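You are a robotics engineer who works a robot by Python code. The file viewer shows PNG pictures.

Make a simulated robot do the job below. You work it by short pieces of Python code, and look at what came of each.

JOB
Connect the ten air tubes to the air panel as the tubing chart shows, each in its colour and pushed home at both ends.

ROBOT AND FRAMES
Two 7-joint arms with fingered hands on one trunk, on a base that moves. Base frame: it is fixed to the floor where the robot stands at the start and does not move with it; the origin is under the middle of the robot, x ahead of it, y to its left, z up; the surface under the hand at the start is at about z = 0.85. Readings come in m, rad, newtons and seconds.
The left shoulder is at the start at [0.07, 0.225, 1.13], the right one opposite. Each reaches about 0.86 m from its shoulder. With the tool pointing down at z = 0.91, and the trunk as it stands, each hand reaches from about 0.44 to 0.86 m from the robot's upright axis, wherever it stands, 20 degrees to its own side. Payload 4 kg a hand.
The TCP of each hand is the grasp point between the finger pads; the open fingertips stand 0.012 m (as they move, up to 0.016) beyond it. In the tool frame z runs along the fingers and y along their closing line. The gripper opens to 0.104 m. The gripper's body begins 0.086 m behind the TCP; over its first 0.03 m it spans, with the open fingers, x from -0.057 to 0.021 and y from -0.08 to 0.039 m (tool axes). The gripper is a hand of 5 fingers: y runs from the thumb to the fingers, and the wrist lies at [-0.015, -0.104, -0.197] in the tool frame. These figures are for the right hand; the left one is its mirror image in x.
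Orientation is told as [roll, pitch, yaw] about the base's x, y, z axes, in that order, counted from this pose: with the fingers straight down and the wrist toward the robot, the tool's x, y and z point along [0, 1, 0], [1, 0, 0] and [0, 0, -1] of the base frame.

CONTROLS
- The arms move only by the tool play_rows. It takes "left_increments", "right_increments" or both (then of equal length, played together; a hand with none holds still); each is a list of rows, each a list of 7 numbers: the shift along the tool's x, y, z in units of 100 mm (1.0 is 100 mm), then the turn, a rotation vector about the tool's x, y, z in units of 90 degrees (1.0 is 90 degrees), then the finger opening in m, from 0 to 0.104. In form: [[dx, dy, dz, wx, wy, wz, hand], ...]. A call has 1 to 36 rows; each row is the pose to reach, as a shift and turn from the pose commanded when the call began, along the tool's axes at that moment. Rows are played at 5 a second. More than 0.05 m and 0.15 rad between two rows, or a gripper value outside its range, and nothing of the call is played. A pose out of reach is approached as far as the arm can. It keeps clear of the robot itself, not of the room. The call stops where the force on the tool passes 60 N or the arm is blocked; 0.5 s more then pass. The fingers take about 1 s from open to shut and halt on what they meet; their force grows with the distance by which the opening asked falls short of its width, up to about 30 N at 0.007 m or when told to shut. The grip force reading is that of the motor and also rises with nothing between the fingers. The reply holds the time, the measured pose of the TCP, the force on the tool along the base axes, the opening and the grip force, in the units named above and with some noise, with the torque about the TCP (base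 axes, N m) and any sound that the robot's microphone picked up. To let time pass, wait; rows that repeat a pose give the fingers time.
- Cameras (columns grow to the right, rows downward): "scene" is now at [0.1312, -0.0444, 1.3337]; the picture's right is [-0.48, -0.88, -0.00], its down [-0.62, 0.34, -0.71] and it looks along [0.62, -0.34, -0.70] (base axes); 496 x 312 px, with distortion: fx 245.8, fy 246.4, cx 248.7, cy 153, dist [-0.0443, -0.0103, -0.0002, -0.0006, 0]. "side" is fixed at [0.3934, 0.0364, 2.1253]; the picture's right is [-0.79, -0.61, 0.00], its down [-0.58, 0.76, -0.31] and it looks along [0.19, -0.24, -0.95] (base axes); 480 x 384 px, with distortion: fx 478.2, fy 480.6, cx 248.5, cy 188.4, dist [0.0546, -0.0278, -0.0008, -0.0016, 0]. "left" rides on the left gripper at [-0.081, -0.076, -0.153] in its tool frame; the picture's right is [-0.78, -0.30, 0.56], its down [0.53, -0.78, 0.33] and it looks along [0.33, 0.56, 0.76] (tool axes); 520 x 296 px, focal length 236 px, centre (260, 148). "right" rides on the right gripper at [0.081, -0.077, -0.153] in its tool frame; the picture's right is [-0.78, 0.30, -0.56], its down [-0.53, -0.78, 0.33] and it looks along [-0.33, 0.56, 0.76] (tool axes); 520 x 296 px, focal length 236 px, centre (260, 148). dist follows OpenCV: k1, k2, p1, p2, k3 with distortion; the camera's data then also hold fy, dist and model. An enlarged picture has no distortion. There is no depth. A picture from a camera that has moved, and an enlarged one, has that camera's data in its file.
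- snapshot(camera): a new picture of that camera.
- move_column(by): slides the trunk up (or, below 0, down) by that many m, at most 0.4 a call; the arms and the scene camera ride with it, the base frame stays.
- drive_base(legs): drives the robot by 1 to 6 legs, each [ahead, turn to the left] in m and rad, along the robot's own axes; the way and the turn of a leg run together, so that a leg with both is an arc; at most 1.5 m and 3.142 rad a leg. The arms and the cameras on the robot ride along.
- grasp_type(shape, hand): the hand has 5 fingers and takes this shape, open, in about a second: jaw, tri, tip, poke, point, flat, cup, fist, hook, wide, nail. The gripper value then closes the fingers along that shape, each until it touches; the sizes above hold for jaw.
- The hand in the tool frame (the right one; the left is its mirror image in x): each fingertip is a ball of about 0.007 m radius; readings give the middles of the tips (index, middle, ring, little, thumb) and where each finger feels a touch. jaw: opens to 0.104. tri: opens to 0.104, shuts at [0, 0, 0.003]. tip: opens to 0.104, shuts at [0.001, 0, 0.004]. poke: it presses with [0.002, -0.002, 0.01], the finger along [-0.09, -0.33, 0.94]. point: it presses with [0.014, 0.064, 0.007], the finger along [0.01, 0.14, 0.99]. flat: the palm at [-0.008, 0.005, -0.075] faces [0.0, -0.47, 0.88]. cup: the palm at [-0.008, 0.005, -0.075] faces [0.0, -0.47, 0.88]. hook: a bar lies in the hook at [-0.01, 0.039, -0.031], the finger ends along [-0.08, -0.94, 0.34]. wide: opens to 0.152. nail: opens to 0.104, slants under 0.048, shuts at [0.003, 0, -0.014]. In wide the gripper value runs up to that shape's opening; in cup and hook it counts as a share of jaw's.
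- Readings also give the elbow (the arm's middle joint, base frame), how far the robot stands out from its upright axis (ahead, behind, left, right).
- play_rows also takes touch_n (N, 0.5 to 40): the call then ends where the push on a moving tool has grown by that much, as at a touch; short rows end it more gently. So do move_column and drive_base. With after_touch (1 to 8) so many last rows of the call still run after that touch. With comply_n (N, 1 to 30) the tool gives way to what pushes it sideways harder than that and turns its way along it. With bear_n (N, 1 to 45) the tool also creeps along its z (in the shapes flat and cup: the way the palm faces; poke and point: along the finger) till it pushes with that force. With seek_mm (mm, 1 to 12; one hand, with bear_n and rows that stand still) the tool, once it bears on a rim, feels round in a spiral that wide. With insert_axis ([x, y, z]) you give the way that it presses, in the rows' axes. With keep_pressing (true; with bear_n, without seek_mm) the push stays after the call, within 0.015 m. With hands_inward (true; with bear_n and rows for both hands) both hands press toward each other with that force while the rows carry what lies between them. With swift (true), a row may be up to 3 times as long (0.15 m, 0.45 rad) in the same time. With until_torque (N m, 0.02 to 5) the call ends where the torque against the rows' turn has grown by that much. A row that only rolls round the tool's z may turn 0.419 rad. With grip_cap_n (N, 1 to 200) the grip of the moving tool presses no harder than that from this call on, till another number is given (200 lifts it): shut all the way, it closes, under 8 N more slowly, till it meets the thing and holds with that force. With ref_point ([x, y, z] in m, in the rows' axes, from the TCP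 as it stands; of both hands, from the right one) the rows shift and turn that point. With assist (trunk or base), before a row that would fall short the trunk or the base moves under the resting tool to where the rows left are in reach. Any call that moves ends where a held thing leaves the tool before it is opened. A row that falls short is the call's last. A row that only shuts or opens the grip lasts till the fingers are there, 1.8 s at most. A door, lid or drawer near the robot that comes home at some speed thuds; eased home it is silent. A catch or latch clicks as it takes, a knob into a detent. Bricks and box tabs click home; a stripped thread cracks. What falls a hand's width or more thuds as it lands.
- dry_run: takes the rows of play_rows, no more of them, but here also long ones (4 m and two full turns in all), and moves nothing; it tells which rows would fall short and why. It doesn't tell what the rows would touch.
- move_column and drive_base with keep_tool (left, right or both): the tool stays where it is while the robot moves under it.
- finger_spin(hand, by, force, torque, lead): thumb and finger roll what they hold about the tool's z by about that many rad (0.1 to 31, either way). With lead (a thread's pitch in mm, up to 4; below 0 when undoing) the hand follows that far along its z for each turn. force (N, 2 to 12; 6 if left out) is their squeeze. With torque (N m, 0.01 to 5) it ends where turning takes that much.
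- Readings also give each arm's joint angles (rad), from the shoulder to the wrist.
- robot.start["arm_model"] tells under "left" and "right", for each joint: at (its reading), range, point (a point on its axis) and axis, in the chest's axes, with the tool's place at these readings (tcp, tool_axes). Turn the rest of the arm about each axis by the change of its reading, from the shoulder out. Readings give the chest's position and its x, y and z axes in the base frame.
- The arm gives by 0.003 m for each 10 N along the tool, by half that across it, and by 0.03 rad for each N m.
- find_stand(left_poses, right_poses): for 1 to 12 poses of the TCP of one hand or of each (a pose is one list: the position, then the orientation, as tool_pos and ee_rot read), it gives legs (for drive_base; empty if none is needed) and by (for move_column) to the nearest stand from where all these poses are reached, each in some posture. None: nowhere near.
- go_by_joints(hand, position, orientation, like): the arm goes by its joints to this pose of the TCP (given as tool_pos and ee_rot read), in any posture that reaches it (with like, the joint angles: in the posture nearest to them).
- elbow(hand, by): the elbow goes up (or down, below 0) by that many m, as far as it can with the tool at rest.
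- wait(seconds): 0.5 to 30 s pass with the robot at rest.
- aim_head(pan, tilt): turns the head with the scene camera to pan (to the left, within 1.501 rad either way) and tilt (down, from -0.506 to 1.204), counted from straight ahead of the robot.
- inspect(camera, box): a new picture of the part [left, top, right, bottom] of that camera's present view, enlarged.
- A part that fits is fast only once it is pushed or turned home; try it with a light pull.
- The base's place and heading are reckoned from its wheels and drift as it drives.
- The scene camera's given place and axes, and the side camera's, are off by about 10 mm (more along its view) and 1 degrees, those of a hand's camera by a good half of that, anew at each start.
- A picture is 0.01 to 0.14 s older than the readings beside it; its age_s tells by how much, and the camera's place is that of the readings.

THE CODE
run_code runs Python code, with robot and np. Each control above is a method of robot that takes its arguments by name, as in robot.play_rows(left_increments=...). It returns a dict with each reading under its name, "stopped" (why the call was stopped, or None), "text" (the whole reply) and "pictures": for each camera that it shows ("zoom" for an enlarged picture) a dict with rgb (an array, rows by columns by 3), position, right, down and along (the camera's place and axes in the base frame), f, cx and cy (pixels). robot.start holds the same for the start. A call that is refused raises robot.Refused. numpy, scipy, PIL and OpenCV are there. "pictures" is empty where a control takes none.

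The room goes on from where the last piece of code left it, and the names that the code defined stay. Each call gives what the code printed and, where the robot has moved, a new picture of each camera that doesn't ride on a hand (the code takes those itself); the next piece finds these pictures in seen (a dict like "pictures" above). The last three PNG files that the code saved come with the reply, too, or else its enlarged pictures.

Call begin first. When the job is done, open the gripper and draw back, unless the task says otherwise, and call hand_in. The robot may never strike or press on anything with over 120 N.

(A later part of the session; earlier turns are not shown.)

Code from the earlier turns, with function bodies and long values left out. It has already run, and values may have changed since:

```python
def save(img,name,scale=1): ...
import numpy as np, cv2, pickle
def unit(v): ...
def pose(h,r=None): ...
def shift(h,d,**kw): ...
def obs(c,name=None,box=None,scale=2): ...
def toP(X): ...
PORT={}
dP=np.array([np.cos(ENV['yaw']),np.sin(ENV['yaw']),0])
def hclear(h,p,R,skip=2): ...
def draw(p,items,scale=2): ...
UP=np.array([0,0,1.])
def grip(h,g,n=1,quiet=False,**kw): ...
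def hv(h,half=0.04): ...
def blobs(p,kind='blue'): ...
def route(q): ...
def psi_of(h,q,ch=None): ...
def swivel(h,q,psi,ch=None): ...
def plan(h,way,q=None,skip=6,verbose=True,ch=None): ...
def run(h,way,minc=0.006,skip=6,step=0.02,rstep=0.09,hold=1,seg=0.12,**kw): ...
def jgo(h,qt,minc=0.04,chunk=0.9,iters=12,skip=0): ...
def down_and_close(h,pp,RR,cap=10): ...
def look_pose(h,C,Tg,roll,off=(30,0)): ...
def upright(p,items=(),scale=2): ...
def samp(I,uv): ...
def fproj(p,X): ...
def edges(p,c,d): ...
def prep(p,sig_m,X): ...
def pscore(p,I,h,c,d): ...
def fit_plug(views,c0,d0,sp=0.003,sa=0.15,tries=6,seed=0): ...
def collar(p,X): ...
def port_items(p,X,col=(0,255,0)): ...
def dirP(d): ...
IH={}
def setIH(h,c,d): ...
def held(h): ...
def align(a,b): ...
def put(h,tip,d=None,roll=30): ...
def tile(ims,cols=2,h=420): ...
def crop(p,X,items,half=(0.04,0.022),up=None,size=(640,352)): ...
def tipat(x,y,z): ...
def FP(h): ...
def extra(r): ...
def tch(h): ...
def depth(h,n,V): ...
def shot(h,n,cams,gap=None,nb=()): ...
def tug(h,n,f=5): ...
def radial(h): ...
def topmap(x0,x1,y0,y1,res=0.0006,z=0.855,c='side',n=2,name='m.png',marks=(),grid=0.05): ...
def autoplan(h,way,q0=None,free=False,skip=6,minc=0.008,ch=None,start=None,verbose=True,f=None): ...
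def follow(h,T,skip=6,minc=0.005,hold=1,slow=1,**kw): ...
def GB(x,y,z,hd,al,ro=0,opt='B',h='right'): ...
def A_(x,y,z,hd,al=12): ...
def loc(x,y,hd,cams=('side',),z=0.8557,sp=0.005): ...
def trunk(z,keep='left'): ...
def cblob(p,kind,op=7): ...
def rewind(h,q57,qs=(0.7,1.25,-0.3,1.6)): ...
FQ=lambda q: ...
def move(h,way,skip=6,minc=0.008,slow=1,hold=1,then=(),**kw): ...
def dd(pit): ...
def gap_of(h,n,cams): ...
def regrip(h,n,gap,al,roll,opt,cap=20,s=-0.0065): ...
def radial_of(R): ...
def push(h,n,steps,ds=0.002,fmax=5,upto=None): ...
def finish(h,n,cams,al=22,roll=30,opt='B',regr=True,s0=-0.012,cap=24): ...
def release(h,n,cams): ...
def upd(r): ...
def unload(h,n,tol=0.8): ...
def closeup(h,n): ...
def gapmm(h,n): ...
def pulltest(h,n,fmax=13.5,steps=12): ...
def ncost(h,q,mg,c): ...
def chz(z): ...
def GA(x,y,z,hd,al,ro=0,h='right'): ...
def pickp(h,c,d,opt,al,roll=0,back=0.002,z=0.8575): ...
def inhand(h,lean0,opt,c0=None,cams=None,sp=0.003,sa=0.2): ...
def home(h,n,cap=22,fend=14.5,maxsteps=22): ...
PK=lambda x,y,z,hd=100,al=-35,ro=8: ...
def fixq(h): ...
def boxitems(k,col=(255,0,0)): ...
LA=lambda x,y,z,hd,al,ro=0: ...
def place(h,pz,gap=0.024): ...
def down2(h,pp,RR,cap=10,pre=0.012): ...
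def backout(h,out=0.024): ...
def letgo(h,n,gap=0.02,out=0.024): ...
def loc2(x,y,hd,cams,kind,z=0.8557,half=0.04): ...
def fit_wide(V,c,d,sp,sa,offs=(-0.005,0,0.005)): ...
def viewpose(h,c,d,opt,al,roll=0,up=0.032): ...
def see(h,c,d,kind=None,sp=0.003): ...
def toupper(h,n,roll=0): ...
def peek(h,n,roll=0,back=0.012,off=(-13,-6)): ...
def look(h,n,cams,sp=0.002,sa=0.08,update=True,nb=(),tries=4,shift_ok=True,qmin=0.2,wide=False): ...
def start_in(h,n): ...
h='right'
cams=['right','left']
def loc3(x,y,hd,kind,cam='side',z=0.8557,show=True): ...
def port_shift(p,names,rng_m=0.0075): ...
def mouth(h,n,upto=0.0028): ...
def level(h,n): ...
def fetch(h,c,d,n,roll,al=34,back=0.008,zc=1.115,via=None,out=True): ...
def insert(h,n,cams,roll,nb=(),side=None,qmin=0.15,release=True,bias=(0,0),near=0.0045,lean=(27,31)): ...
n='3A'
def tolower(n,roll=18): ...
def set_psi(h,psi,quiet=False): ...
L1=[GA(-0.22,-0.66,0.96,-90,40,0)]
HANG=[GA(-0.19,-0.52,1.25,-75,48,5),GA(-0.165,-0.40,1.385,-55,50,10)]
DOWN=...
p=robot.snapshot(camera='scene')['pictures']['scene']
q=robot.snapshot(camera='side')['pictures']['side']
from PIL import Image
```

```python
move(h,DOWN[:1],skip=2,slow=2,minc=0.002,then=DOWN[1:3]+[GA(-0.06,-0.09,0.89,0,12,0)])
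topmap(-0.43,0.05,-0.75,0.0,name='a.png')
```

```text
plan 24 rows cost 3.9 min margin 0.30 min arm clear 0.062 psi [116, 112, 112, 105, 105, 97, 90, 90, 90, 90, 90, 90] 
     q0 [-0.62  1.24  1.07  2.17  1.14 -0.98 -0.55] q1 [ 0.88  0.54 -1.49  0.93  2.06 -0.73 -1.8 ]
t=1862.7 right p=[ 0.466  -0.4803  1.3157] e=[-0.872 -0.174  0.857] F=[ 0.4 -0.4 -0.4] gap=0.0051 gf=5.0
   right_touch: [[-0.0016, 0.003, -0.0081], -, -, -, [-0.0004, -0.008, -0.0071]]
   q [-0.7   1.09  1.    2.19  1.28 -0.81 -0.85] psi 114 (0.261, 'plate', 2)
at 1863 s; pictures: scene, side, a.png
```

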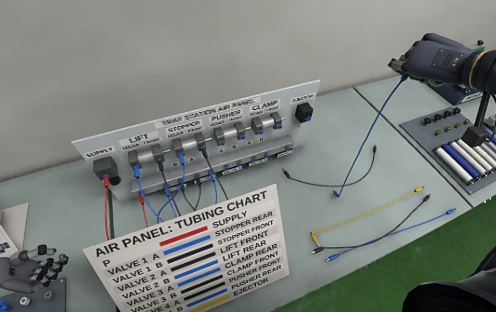

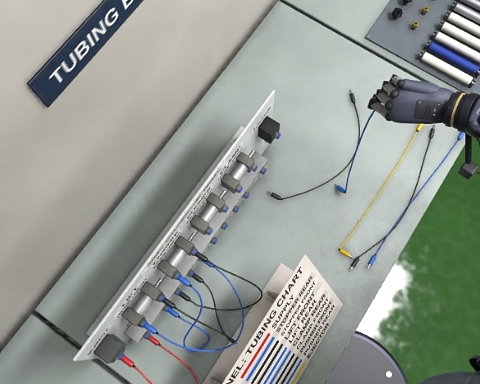

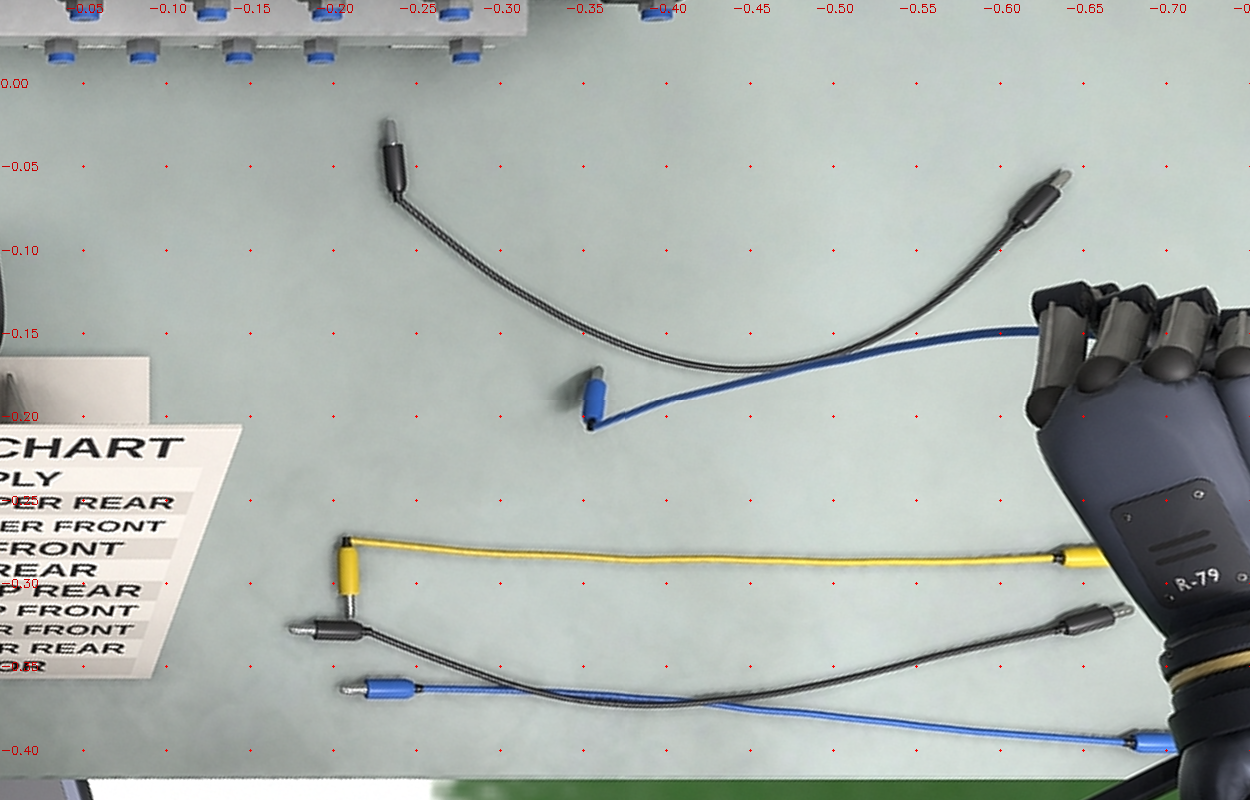

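```python
W1=[GA(-0.175,-0.39,1.39,-52,50,10),GA(-0.205,-0.53,1.39,-55,50,10)]
W2=[GA(-0.205,-0.49,1.37,-52,50,10),GA(-0.20,-0.43,1.34,-46,50,10),GA(-0.19,-0.36,1.295,-36,48,10)]
W3=[GA(-0.155,-0.275,1.215,-22,44,12),GA(-0.11,-0.19,1.11,-5,34,15),GA(-0.07,-0.11,0.99,0,26,12)]
move(h,W1,skip=2,slow=2,minc=0.002,then=W2+W3)
robot.wait(seconds=2)
move(h,W2,skip=2,slow=2.5,minc=0.002,then=W3)
topmap(-0.43,0.05,-0.75,0.0,name='a.png')
```

```text
plan 33 rows cost 6.6 min margin 0.30 min arm clear 0.133 psi [114, 120, 120, 120, 120, 120, 112, 105, 90, 90, 90] 
     q0 [-0.7   1.09  1.    2.19  1.28 -0.81 -0.85] q1 [ 0.82  0.86 -1.35  1.37  2.27 -0.58 -2.01]
t=1870.0 right p=[ 0.4431 -0.6299  1.3822] e=[-0.875 -0.182  0.685] F=[-0.2  0.2  0.1] gap=0.0051 gf=4.6
   right_touch: [[-0.0016, 0.003, -0.0078], -, -, -, [-0.0014, -0.0081, -0.0074]]
   q [-0.6   1.13  1.21  1.82  1.46 -1.02 -1.1 ] psi 127 (0.356, 'plate', 2)
   plan 25 rows cost 4.8 min margin 0.30 min arm clear 0.133 psi [126, 120, 120, 120, 112, 112, 105, 97, 90, 90, 90, 90, 90] 
     q0 [-0.6   1.13  1.21  1.82  1.46 -1.02 -1.1 ] q1 [ 0.81  0.86 -1.35  1.37  2.27 -0.58 -2.01]
t=1876.5 right p=[ 0.4513 -0.4545  1.289 ] e=[-0.832 -0.17   1.004] F=[ 1.5 -0.2 -0.8] gap=0.0055 gf=3.6
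   right_touch: [[-0.0014, 0.0038, -0.0076], -, -, -, [0.0003, -0.0077, -0.007]]
   q [-0.67  1.02  0.95  2.18  1.48 -0.85 -1.11] psi 116 (0.257, 'plate', 2)
at 1877 s; pictures: scene, side, a.png
```

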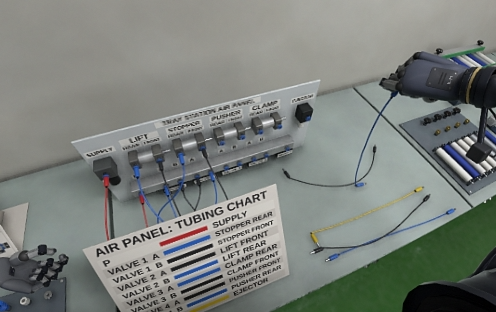

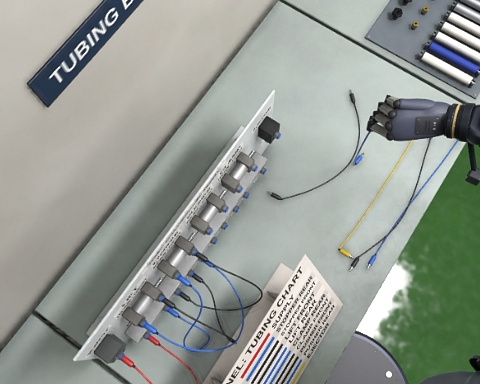

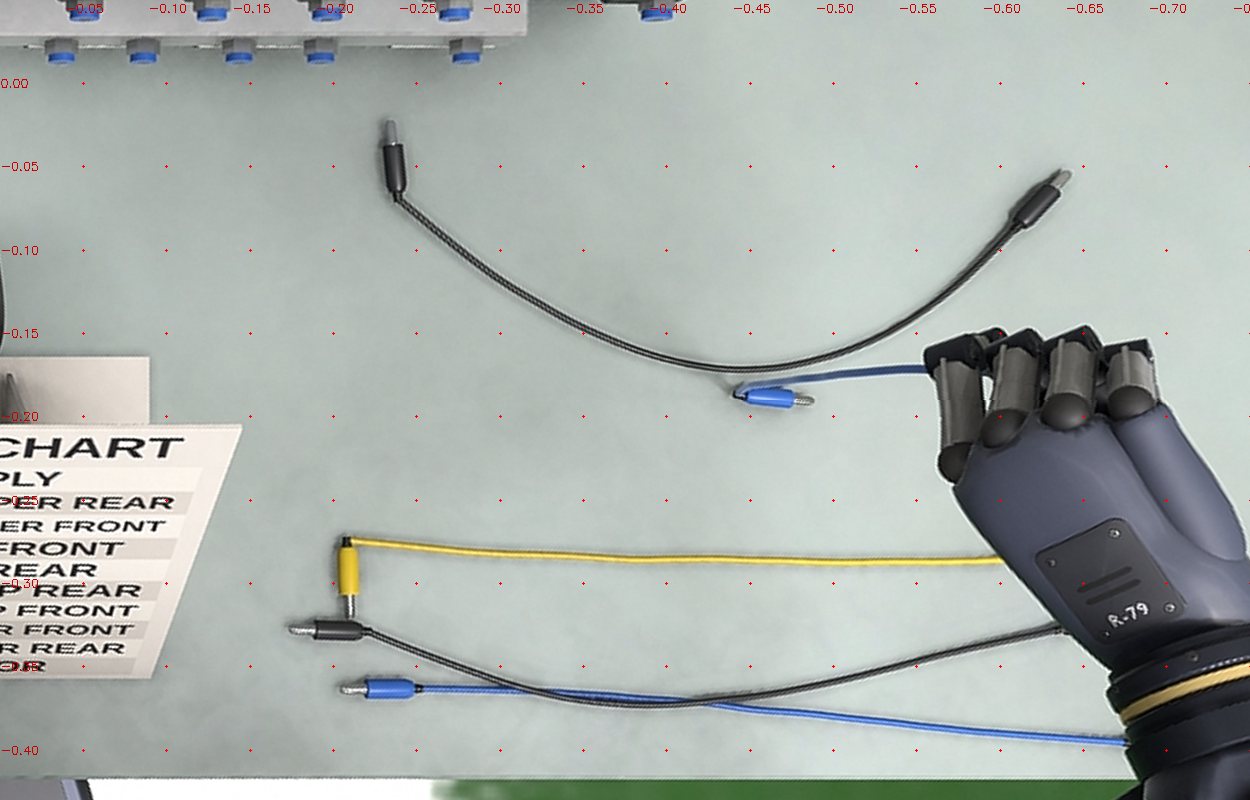

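```python
W3=[GA(-0.17,-0.27,1.215,-22,44,12),GA(-0.125,-0.18,1.11,-5,34,15),GA(-0.075,-0.11,0.99,0,26,12)]
move(h,W3,skip=2,slow=2,minc=0.002,then=[GA(-0.06,-0.09,0.89,0,14,0)])
topmap(-0.43,0.05,-0.75,0.0,name='a.png')
ims,tip,V=look(h,n,['right','side'],wide=True,shift_ok=False)
save(tile(ims),'b.png'); print(IH[h], np.degrees(np.arcsin(IH[h][1][2])))
```

```text
plan 20 rows cost 3.3 min margin 0.30 min arm clear 0.068 psi [116, 112, 105, 97, 90, 90, 90, 90, 90, 90] 
     q0 [-0.67  1.02  0.95  2.18  1.48 -0.85 -1.11] q1 [ 0.87  0.56 -1.49  0.97  2.05 -0.69 -1.81]
t=1887.6 right p=[ 0.5461 -0.1904  0.98  ] e=[-0.454 -0.21   1.637] F=[-0.7  0.2 -0.6] gap=0.0056 gf=4.3
   right_touch: [[-0.0014, 0.0028, -0.0085], -, -, -, [-0.0016, -0.0078, -0.0069]]
   q [ 0.66  0.84 -1.1   1.39  2.04 -0.67 -1.89] psi 100 (0.039, 'uports', 14)
   
   tip-port mm [-43.7 -84.4  56.8] yaw,pitch [-1.5 -1.5] score [0.302, 0.285]
   in hand [ 0.0039 -0.0018 -0.0116] [-0.8891 -0.0289  0.4567] lean 27.2
(array([ 0.0039, -0.0018, -0.0116]), array([-0.8891, -0.0289,  0.4567])) 27.17515592016753
at 1888 s; pictures: scene, side, a.png, b.png
```

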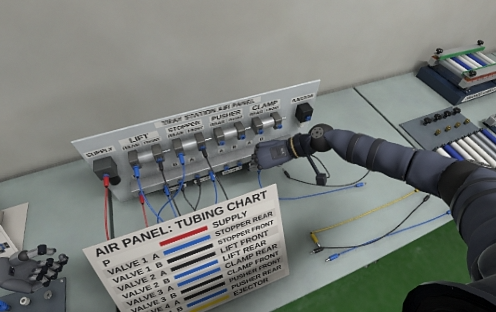

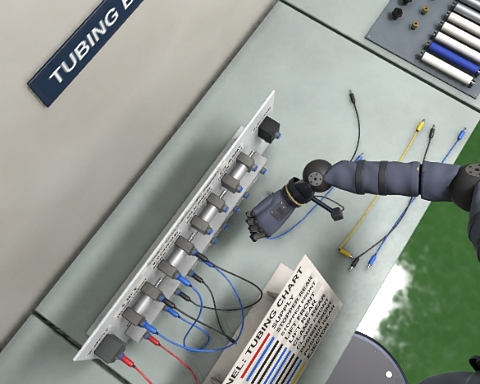

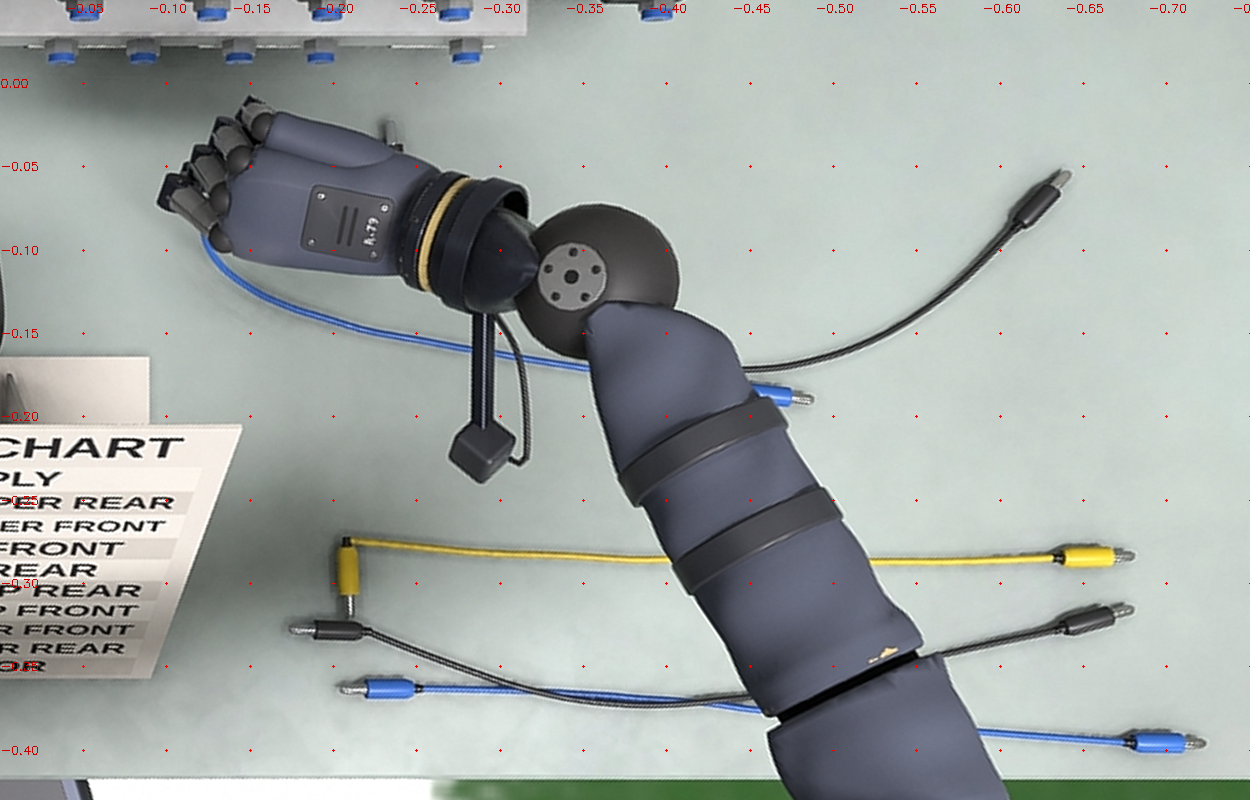

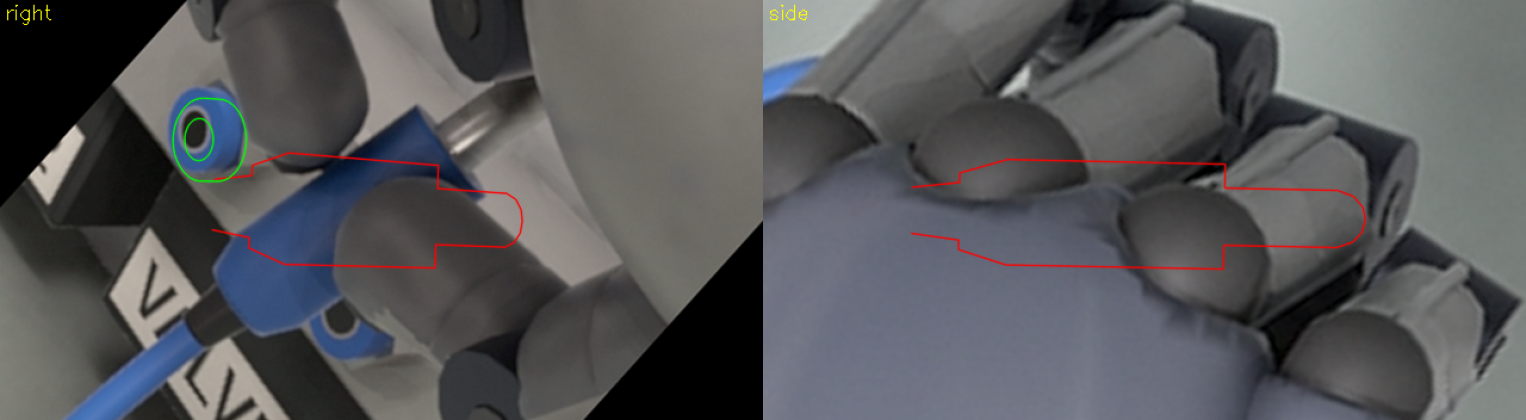

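```python
IH[h]=(np.array([-0.001,-0.0015,-0.009]),unit([-0.89,-0.02,0.45]))
move(h,[GA(-0.068,-0.085,0.93,0,16,4),GA(-0.065,-0.08,0.875,0,8,0)],skip=2,slow=2,minc=0.001)
i0=draw(hv(h,0.03),[],1)
place(h,GA(-0.062,-0.08,0.853,0,8,0))
i1=draw(hv(h,0.05),[],1)
save(tile([i0,i1]),'b.png')
topmap(-0.43,0.05,-0.75,0.0,name='a.png')
```

```text
plan 6 rows cost 0.8 min margin 0.30 min arm clear 0.053 psi [99, 97, 97, 97, 97, 97] 
     q0 [ 0.66  0.84 -1.1   1.39  2.04 -0.67 -1.89] q1 [ 0.82  0.46 -1.36  0.83  1.95 -0.83 -1.77]
t=1890.0 right p=[ 0.549  -0.1605  0.8615] e=[-0.141  0.002  1.639] F=[ 0.   0.8 -0.3] gap=0.0055 gf=4.5
   right_touch: [[-0.0011, 0.0032, -0.0075], -, -, -, [0.0008, -0.0074, -0.0059]]
   q [ 0.8   0.45 -1.3   0.81  1.89 -0.86 -1.77] psi 101 (0.016, 'lports', 15)
t=1891.8 right p=[ 0.5509 -0.1606  0.8498] e=[-0.142  0.002  1.639] F=[0.1 0.6 0.3] gap=0.0057 gf=6.4
   right_touch: [[0.0004, 0.0038, -0.0087], -, -, -, [0.0004, -0.0062, -0.0072]]
   stopped in row 7 (right hand): the force on the tool changed by as much as was asked; the commanded pose now lies on the row's line, as far along as the tool got
   grip point [-0.0626 -0.0795  0.8632]
at 1895 s; pictures: scene, side, b.png, a.png
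```

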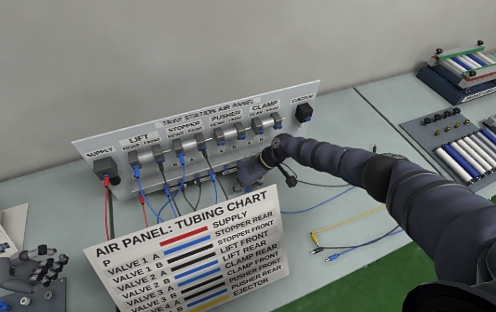

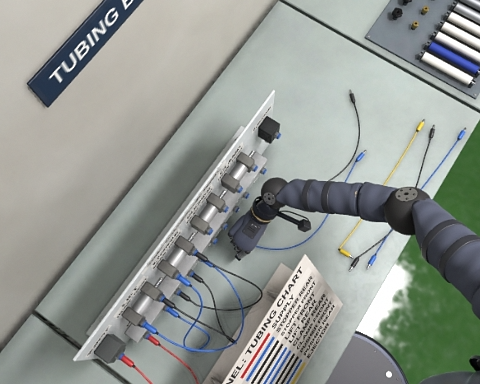

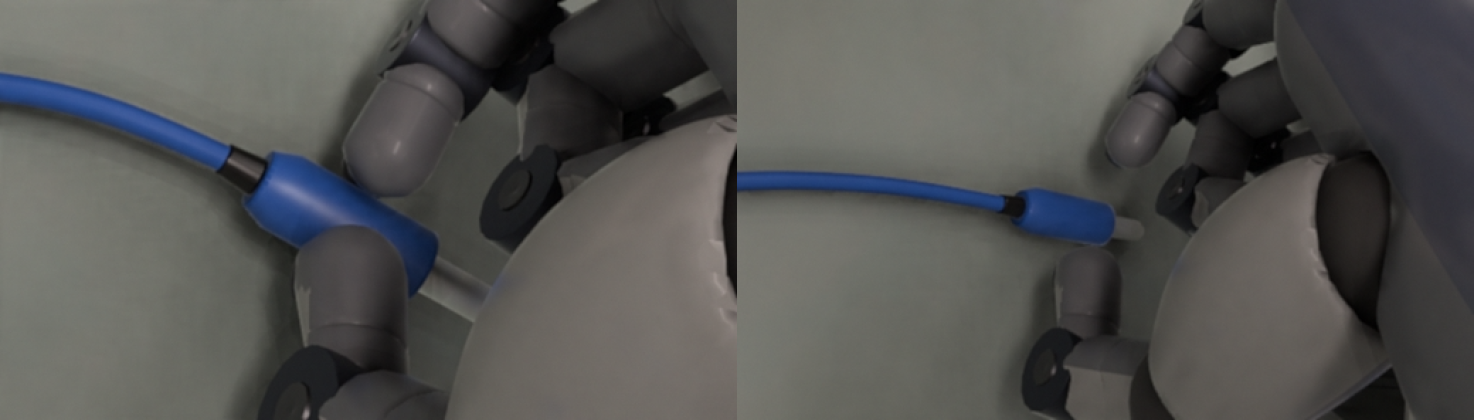

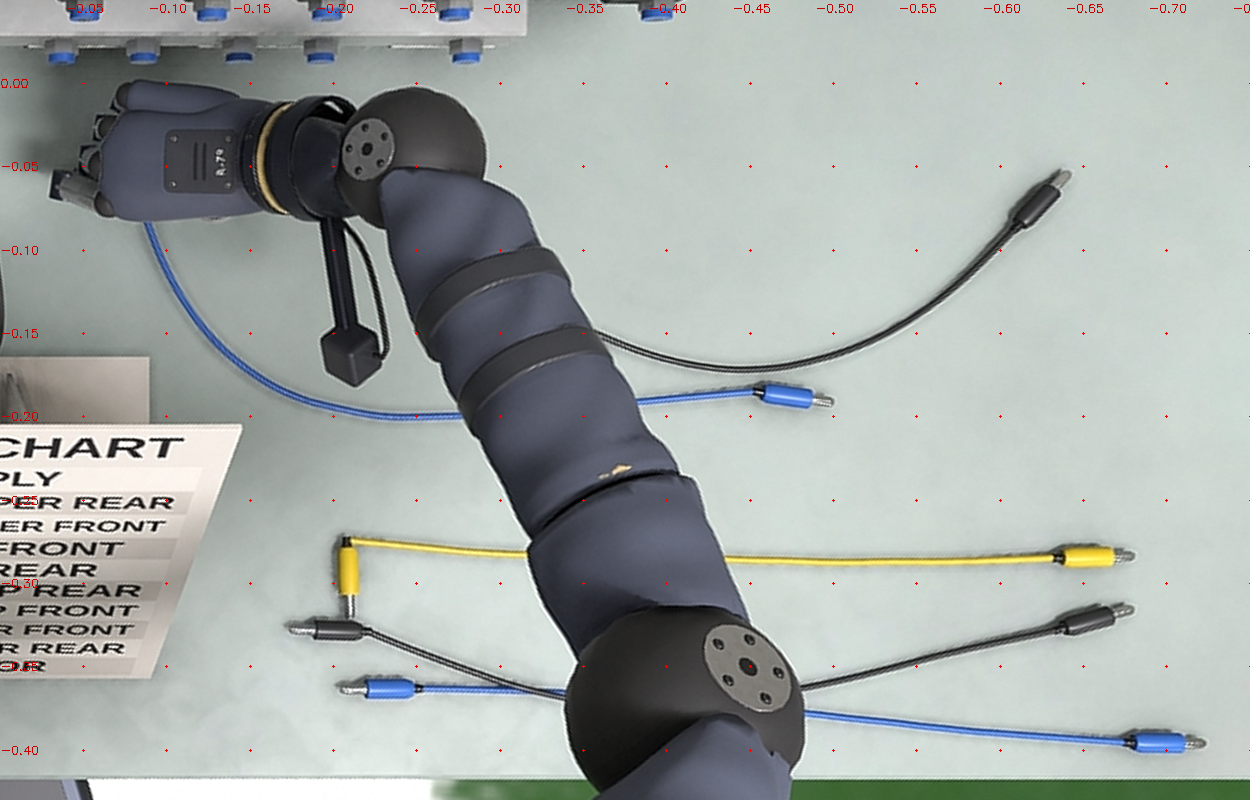

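```python
c,d,ims=loc2(-0.058,-0.078,15,(h,),'blue')
print(toP(c),dirP(d))
vp=viewpose(h,c,d,'A',32); print(hclear(h,*vp,2)); pp,RR=pickp(h,c,d,'A',32,0,0.004); print(hclear(h,pp,RR,2))
move(h,[vp],skip=2,minc=0.001,then=[(pp+UP*0.012,RR),(pp,RR)]+tolower(n))
c,d,ims2=see(h,c,d,'blue'); print(toP(c),dirP(d))
save(tile(ims+ims2),'a.png')
```

```text
blob [-0.0577 -0.0752  0.8557]
   plug at [-0.0594 -0.0759  0.8557] heading 20.3 score 0.65
[[-0.0594 -0.0759  0.8557]] [20.3  0. ]
(0.035, 'table', 2)
(0.003, 'table', 2)
   plan 15 rows cost 1.6 min margin 0.30 min arm clear 0.052 psi [101, 97, 90, 90, 90, 90, 90, 90, 90, 90, 90, 97, 97, 97, 97] 
     q0 [ 0.8   0.46 -1.29  0.83  1.88 -0.86 -1.75] q1 [ 0.75  0.58 -1.34  1.07  2.47 -0.59 -2.28]
t=1897.9 right p=[ 0.5527 -0.1737  0.8794] e=[-0.56   0.003  1.993] F=[0.5 0.1 0.5] gap=0.0238 gf=0.0
   q [ 0.74  0.59 -1.3   0.96  2.15 -0.78 -2.47] psi 96 (0.034, 'table', 2)
   blob [-0.0569 -0.0726  0.8557]
   plug at [-0.0603 -0.0742  0.8557] heading 20.5 score 0.39
[[-0.0598 -0.0756  0.8557]] [20.5  0. ]
at 1898 s; pictures: scene, side, a.png
```

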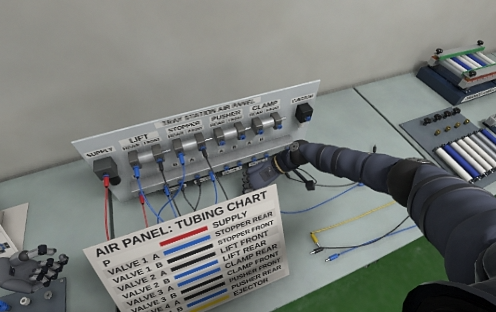

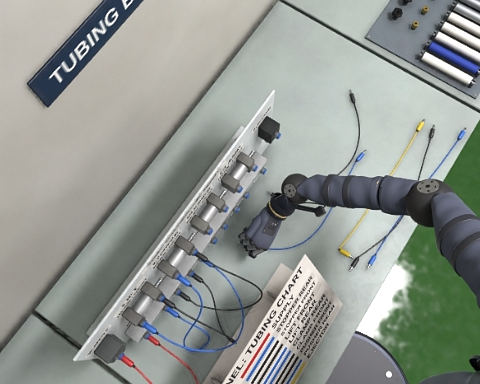

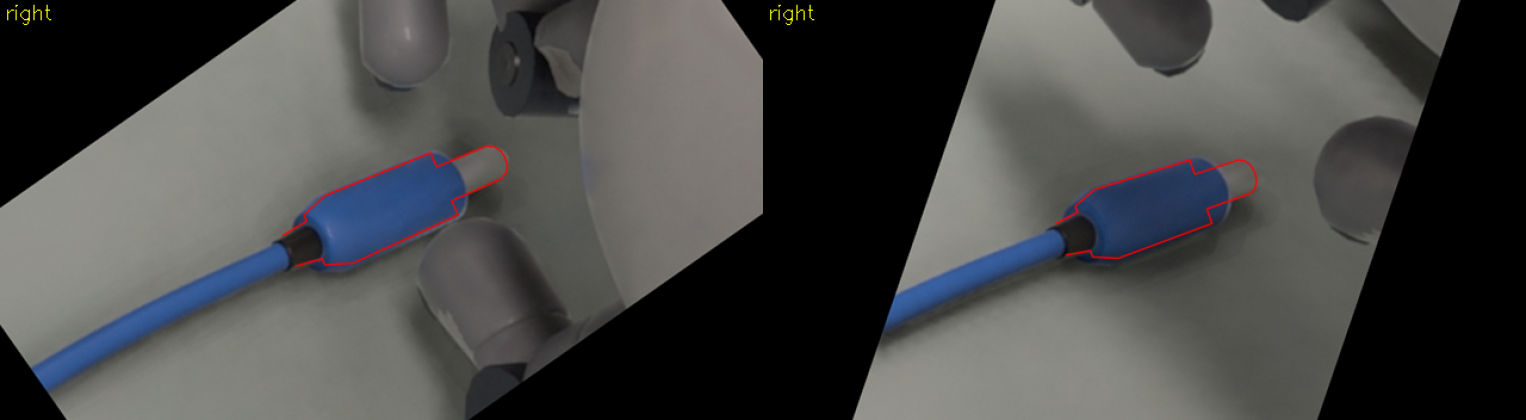

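```python
pp,RR=pickp(h,c,d,'A',32,0,0.004)
IH[h]=(np.array([-0.001,-0.0015,-0.009]),unit([-0.89,-0.02,0.45]))
i1=down2(h,pp,RR,cap=10)
move(h,[GA(-0.062,-0.065,0.92,8,30,10)]+tolower(n),skip=2,slow=1.5,minc=0.002,then=[put(h,PORT[n]+dP*0.016,dP,18)])
ims,tip,V=look(h,n,cams,wide=True,qmin=0.15)
save(tile(i1+ims),'a.png')
```

```text
t=1902.2 right p=[ 0.5536 -0.1545  0.8478] e=[-0.559  0.002  2.   ] F=[0.3 0.3 0.5] gap=0.0239 gf=0.0
   right_touch: [[0.0056, 0.0149, -0.0056], -, -, -, -]
   stopped in row 9 (right hand): the force on the tool changed by as much as was asked; the commanded pose now lies on the row's line, as far along as the tool got
   off the wanted place mm (panel) [ 0.2 -0.2  0.3]
t=1907.5 right p=[ 0.5539 -0.1537  0.8594] e=[-0.559  0.002  2.   ] F=[-1.4  0.5 -0.5] gap=0.0059 gf=4.4
   right_touch: [[0.003, 0.0042, -0.0118], -, -, -, [0.004, -0.0082, -0.0124]]
   plan 9 rows cost 1.0 min margin 0.30 min arm clear 0.064 psi [97, 97, 97, 97, 97, 97, 97, 97, 97] 
     q0 [ 0.74  0.51 -1.31  0.87  2.17 -0.77 -2.51] q1 [ 0.81  0.5  -1.36  0.91  2.52 -0.66 -2.32]
t=1910.2 right p=[ 0.5674 -0.1064  0.9237] e=[-0.472 -0.319  1.655] F=[-0.2 -0.8  0.2] gap=0.0059 gf=4.2
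   right_touch: [[0.0019, 0.0029, -0.0111], -, -, -, [0.0044, -0.0081, -0.0121]]
   q [ 0.7   0.56 -1.22  1.07  2.33 -0.63 -2.2 ] psi 104 (0.023, 'plug2B', 2)
    right shift [ 0.  -3.2] q 0.38  left shift [ 0.6 -4.2] q 0.48 
   tip-port mm [-14.9  -2.8  -0.6] yaw,pitch [-0.4 -2.3] score [0.647, 0.646]
   in hand [ 0.0023 -0.0021 -0.0108] [-0.8753 -0.0349  0.4822] lean 28.8
at 1910 s; pictures: scene, side, a.png
```

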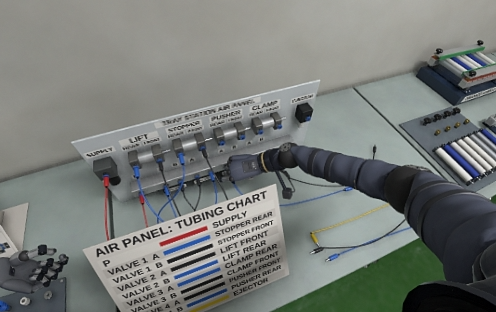

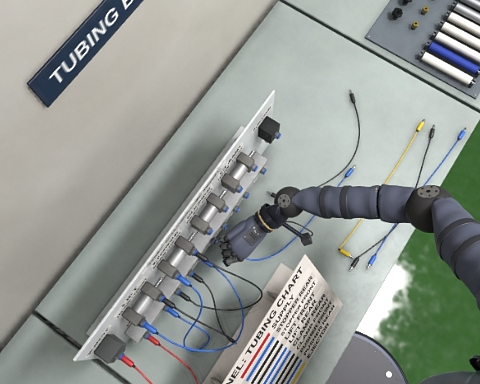

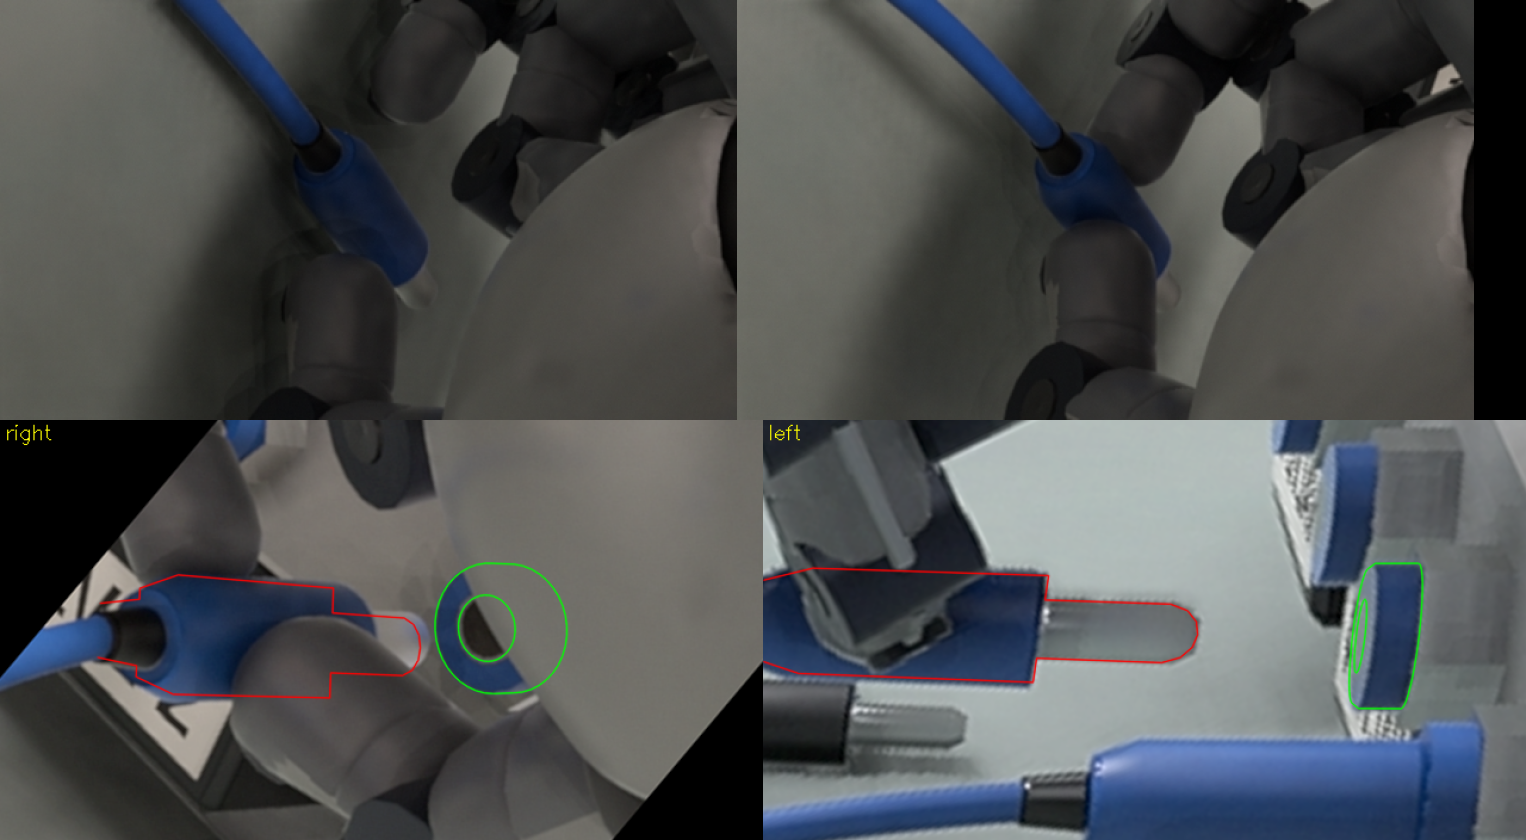

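```python
s=insert(h,n,cams,18)
```

```text
right shift [ 0.2 -2.2] q 0.24  left shift [ 0.4 -3.7] q 0.47 
   tip-port mm [-4.9 -0.1  2.2] yaw,pitch [0.2 3.4] score [0.412, 0.412]
   in hand [ 0.0029 -0.0031 -0.0108] [-0.9009 -0.0159  0.4338] lean 25.7
    right shift [ 0.3 -3.3] q 0.29  left shift [ 0.4 -3.6] q 0.47 
   tip-port mm [-4.  -0.1  0.2] yaw,pitch [0.2 3.6] score [0.4, 0.4]
   in hand [ 0.0017 -0.0035 -0.0114] [-0.9021 -0.0138  0.4314] lean 25.6
   mouth 0.3:-0.0 | 0.9:-0.3 | 3.6:0.3
   level by mm [-0.1  0.1  2. ]
   push (mm:N) 6.5:0.3 | 7.1:0.2 | 10.1:0.5 | 9.9:-0.0 | 13.1:0.4  F [-0.4  0.1 -0. ] gf 6.2 gap 0.0042
   stem showing 6.0
   home (mm:N) 15.7:0.6 | 16.2:1.5 | 17.3:2.3 | 19.3:4.2 | 19.7:7.3 | 21.0:8.3 | 21.0:11.0 | 21.1:13.0 | 21.2:17.3 | 21.6:18.2 | 22.1:20.0  F [-20.    1.3   1.4] gf 21.9 gap 0.004
   NO SNAP ['1A', '1B', '2A', '2B', 'LF', 'LR', 'P', 'SF', 'SR', 'SUP']
at 1935 s; pictures: scene, side, a.png
```

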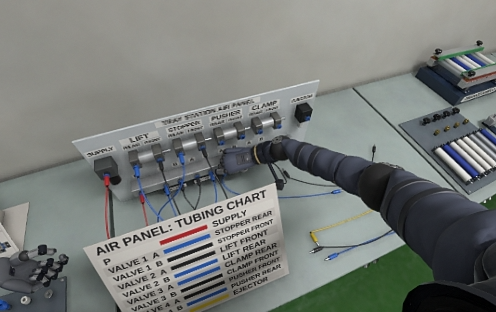

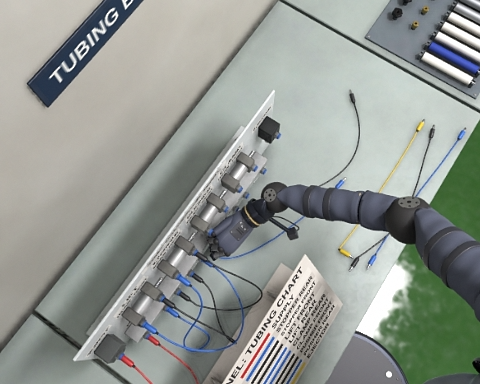

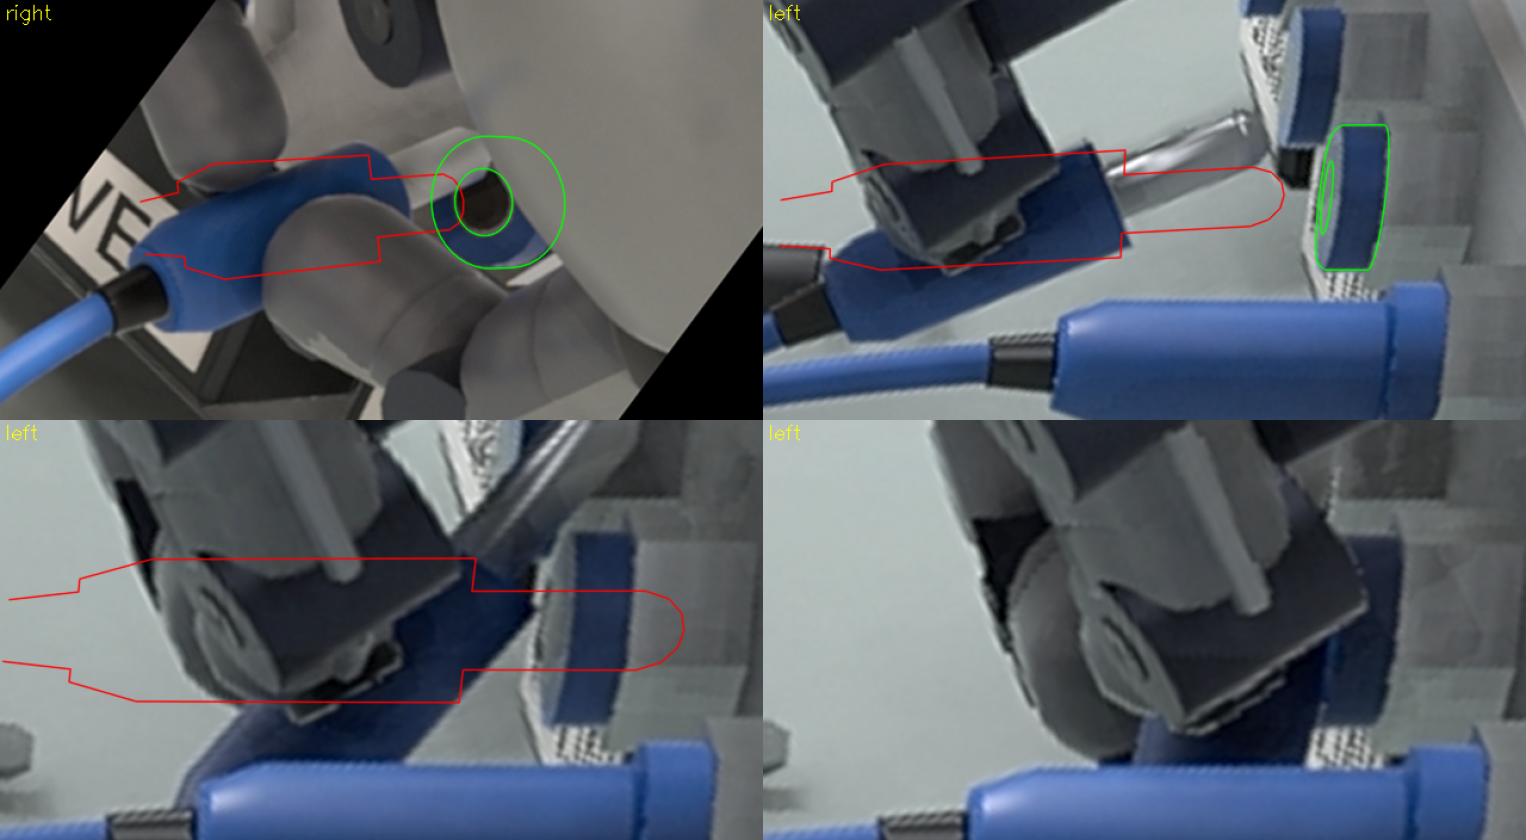

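```python
shift(h,-dP*0.006,step=0.003,hold=2)
grip(h,0.0,n=3,grip_cap_n=10,quiet=True)
shift(h,-dP*0.026,step=0.005,hold=2)
save(tile(shot(h,n,cams)+[draw(hv(h,0.04),[],1)]),'a.png')
```

```text
t=1935.8 right p=[ 0.6034 -0.0953  0.92  ] e=[-0.518 -0.31   1.679] F=[-9.7  1.5  0.3] gap=0.0036 gf=22.0
   right_touch: [[0.003, 0.002, -0.0111], -, -, -, [0.0028, -0.0099, -0.0076]]
t=1938.5 right p=[ 0.5838 -0.0991  0.9209] e=[-0.516 -0.31   1.677] F=[-0.6 -0.3  0.2] gap=0.004 gf=4.7
   right_touch: [[-0.0004, 0.004, -0.0096], -, -, -, [0.0008, -0.0079, -0.0068]]
at 1939 s; pictures: scene, side, a.png
```

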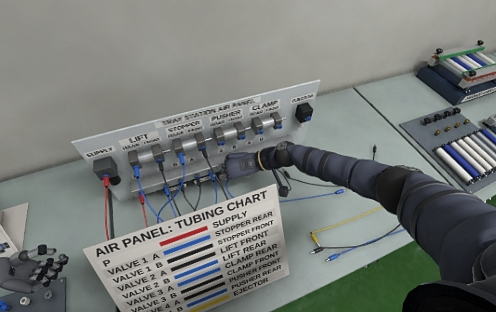

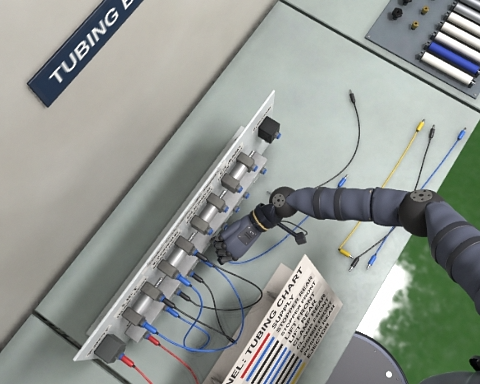

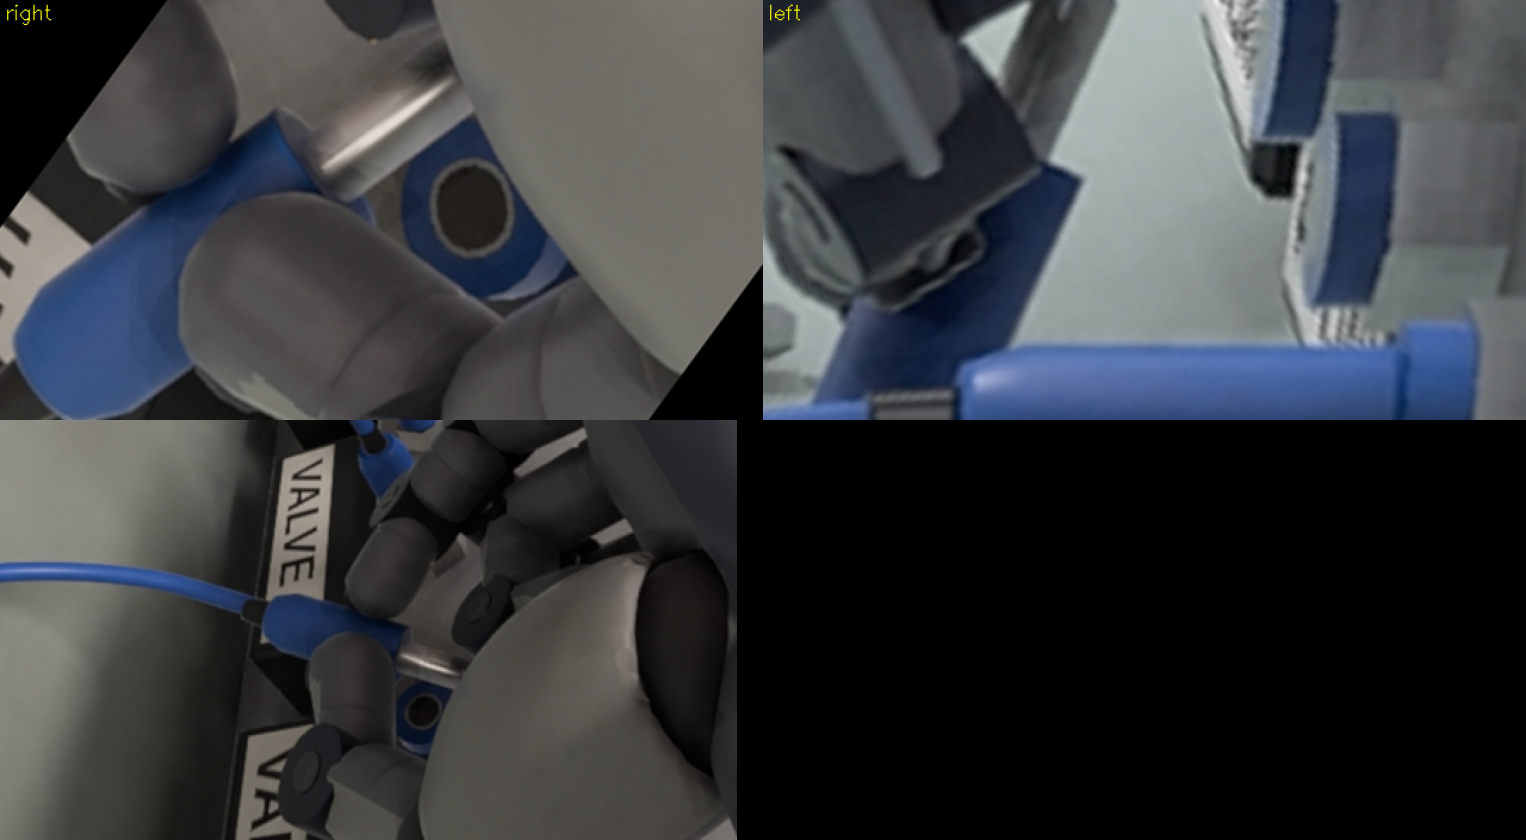

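```python
IH[h]=(np.array([-0.001,-0.0015,-0.009]),unit([-0.89,-0.02,0.45]))
move(h,[GA(-0.05,-0.05,0.925,0,20,10),GA(-0.062,-0.072,0.905,0,8,2),GA(-0.064,-0.076,0.885,0,4,0)],skip=2,slow=2,minc=0.001)
i0=draw(hv(h,0.03),[],1)
place(h,GA(-0.058,-0.076,0.853,0,4,0))
i1=draw(hv(h,0.05),[],1)
c,d,ims=loc2(-0.058,-0.076,15,(h,),'blue')
save(tile([i0,i1]+ims),'b.png')
```

```text
plan 7 rows cost 1.3 min margin 0.33 min arm clear 0.039 psi [97, 90, 82, 82, 82, 82, 82] 
     q0 [ 0.78  0.53 -1.36  0.99  2.54 -0.6  -2.37] q1 [ 0.97  0.43 -1.66  0.77  2.24 -0.82 -1.8 ]
t=1941.5 right p=[ 0.5478 -0.1574  0.8711] e=[-0.066 -0.003  1.641] F=[0.4 0.8 0.1] gap=0.0039 gf=5.0
   right_touch: [[0.0026, 0.003, -0.0088], -, -, -, [0.0015, -0.008, -0.0053]]
   q [ 0.93  0.44 -1.56  0.77  2.14 -0.86 -1.77] psi 88 (0.013, 'lports', 14)
t=1943.6 right p=[ 0.5511 -0.1564  0.8529] e=[-0.065 -0.006  1.642] F=[-0.9 -0.2  0.3] gap=0.0 gf=7.0
   stopped in row 8 (right hand): the held thing left the tool; the commanded pose is now the measured one
   grip point [-0.0611 -0.0755  0.8666]
   blob [-0.0614 -0.0729  0.8557]
   plug at [-0.0614 -0.0731  0.8557] heading -4.3 score 0.44
at 1947 s; pictures: scene, side, b.png
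```

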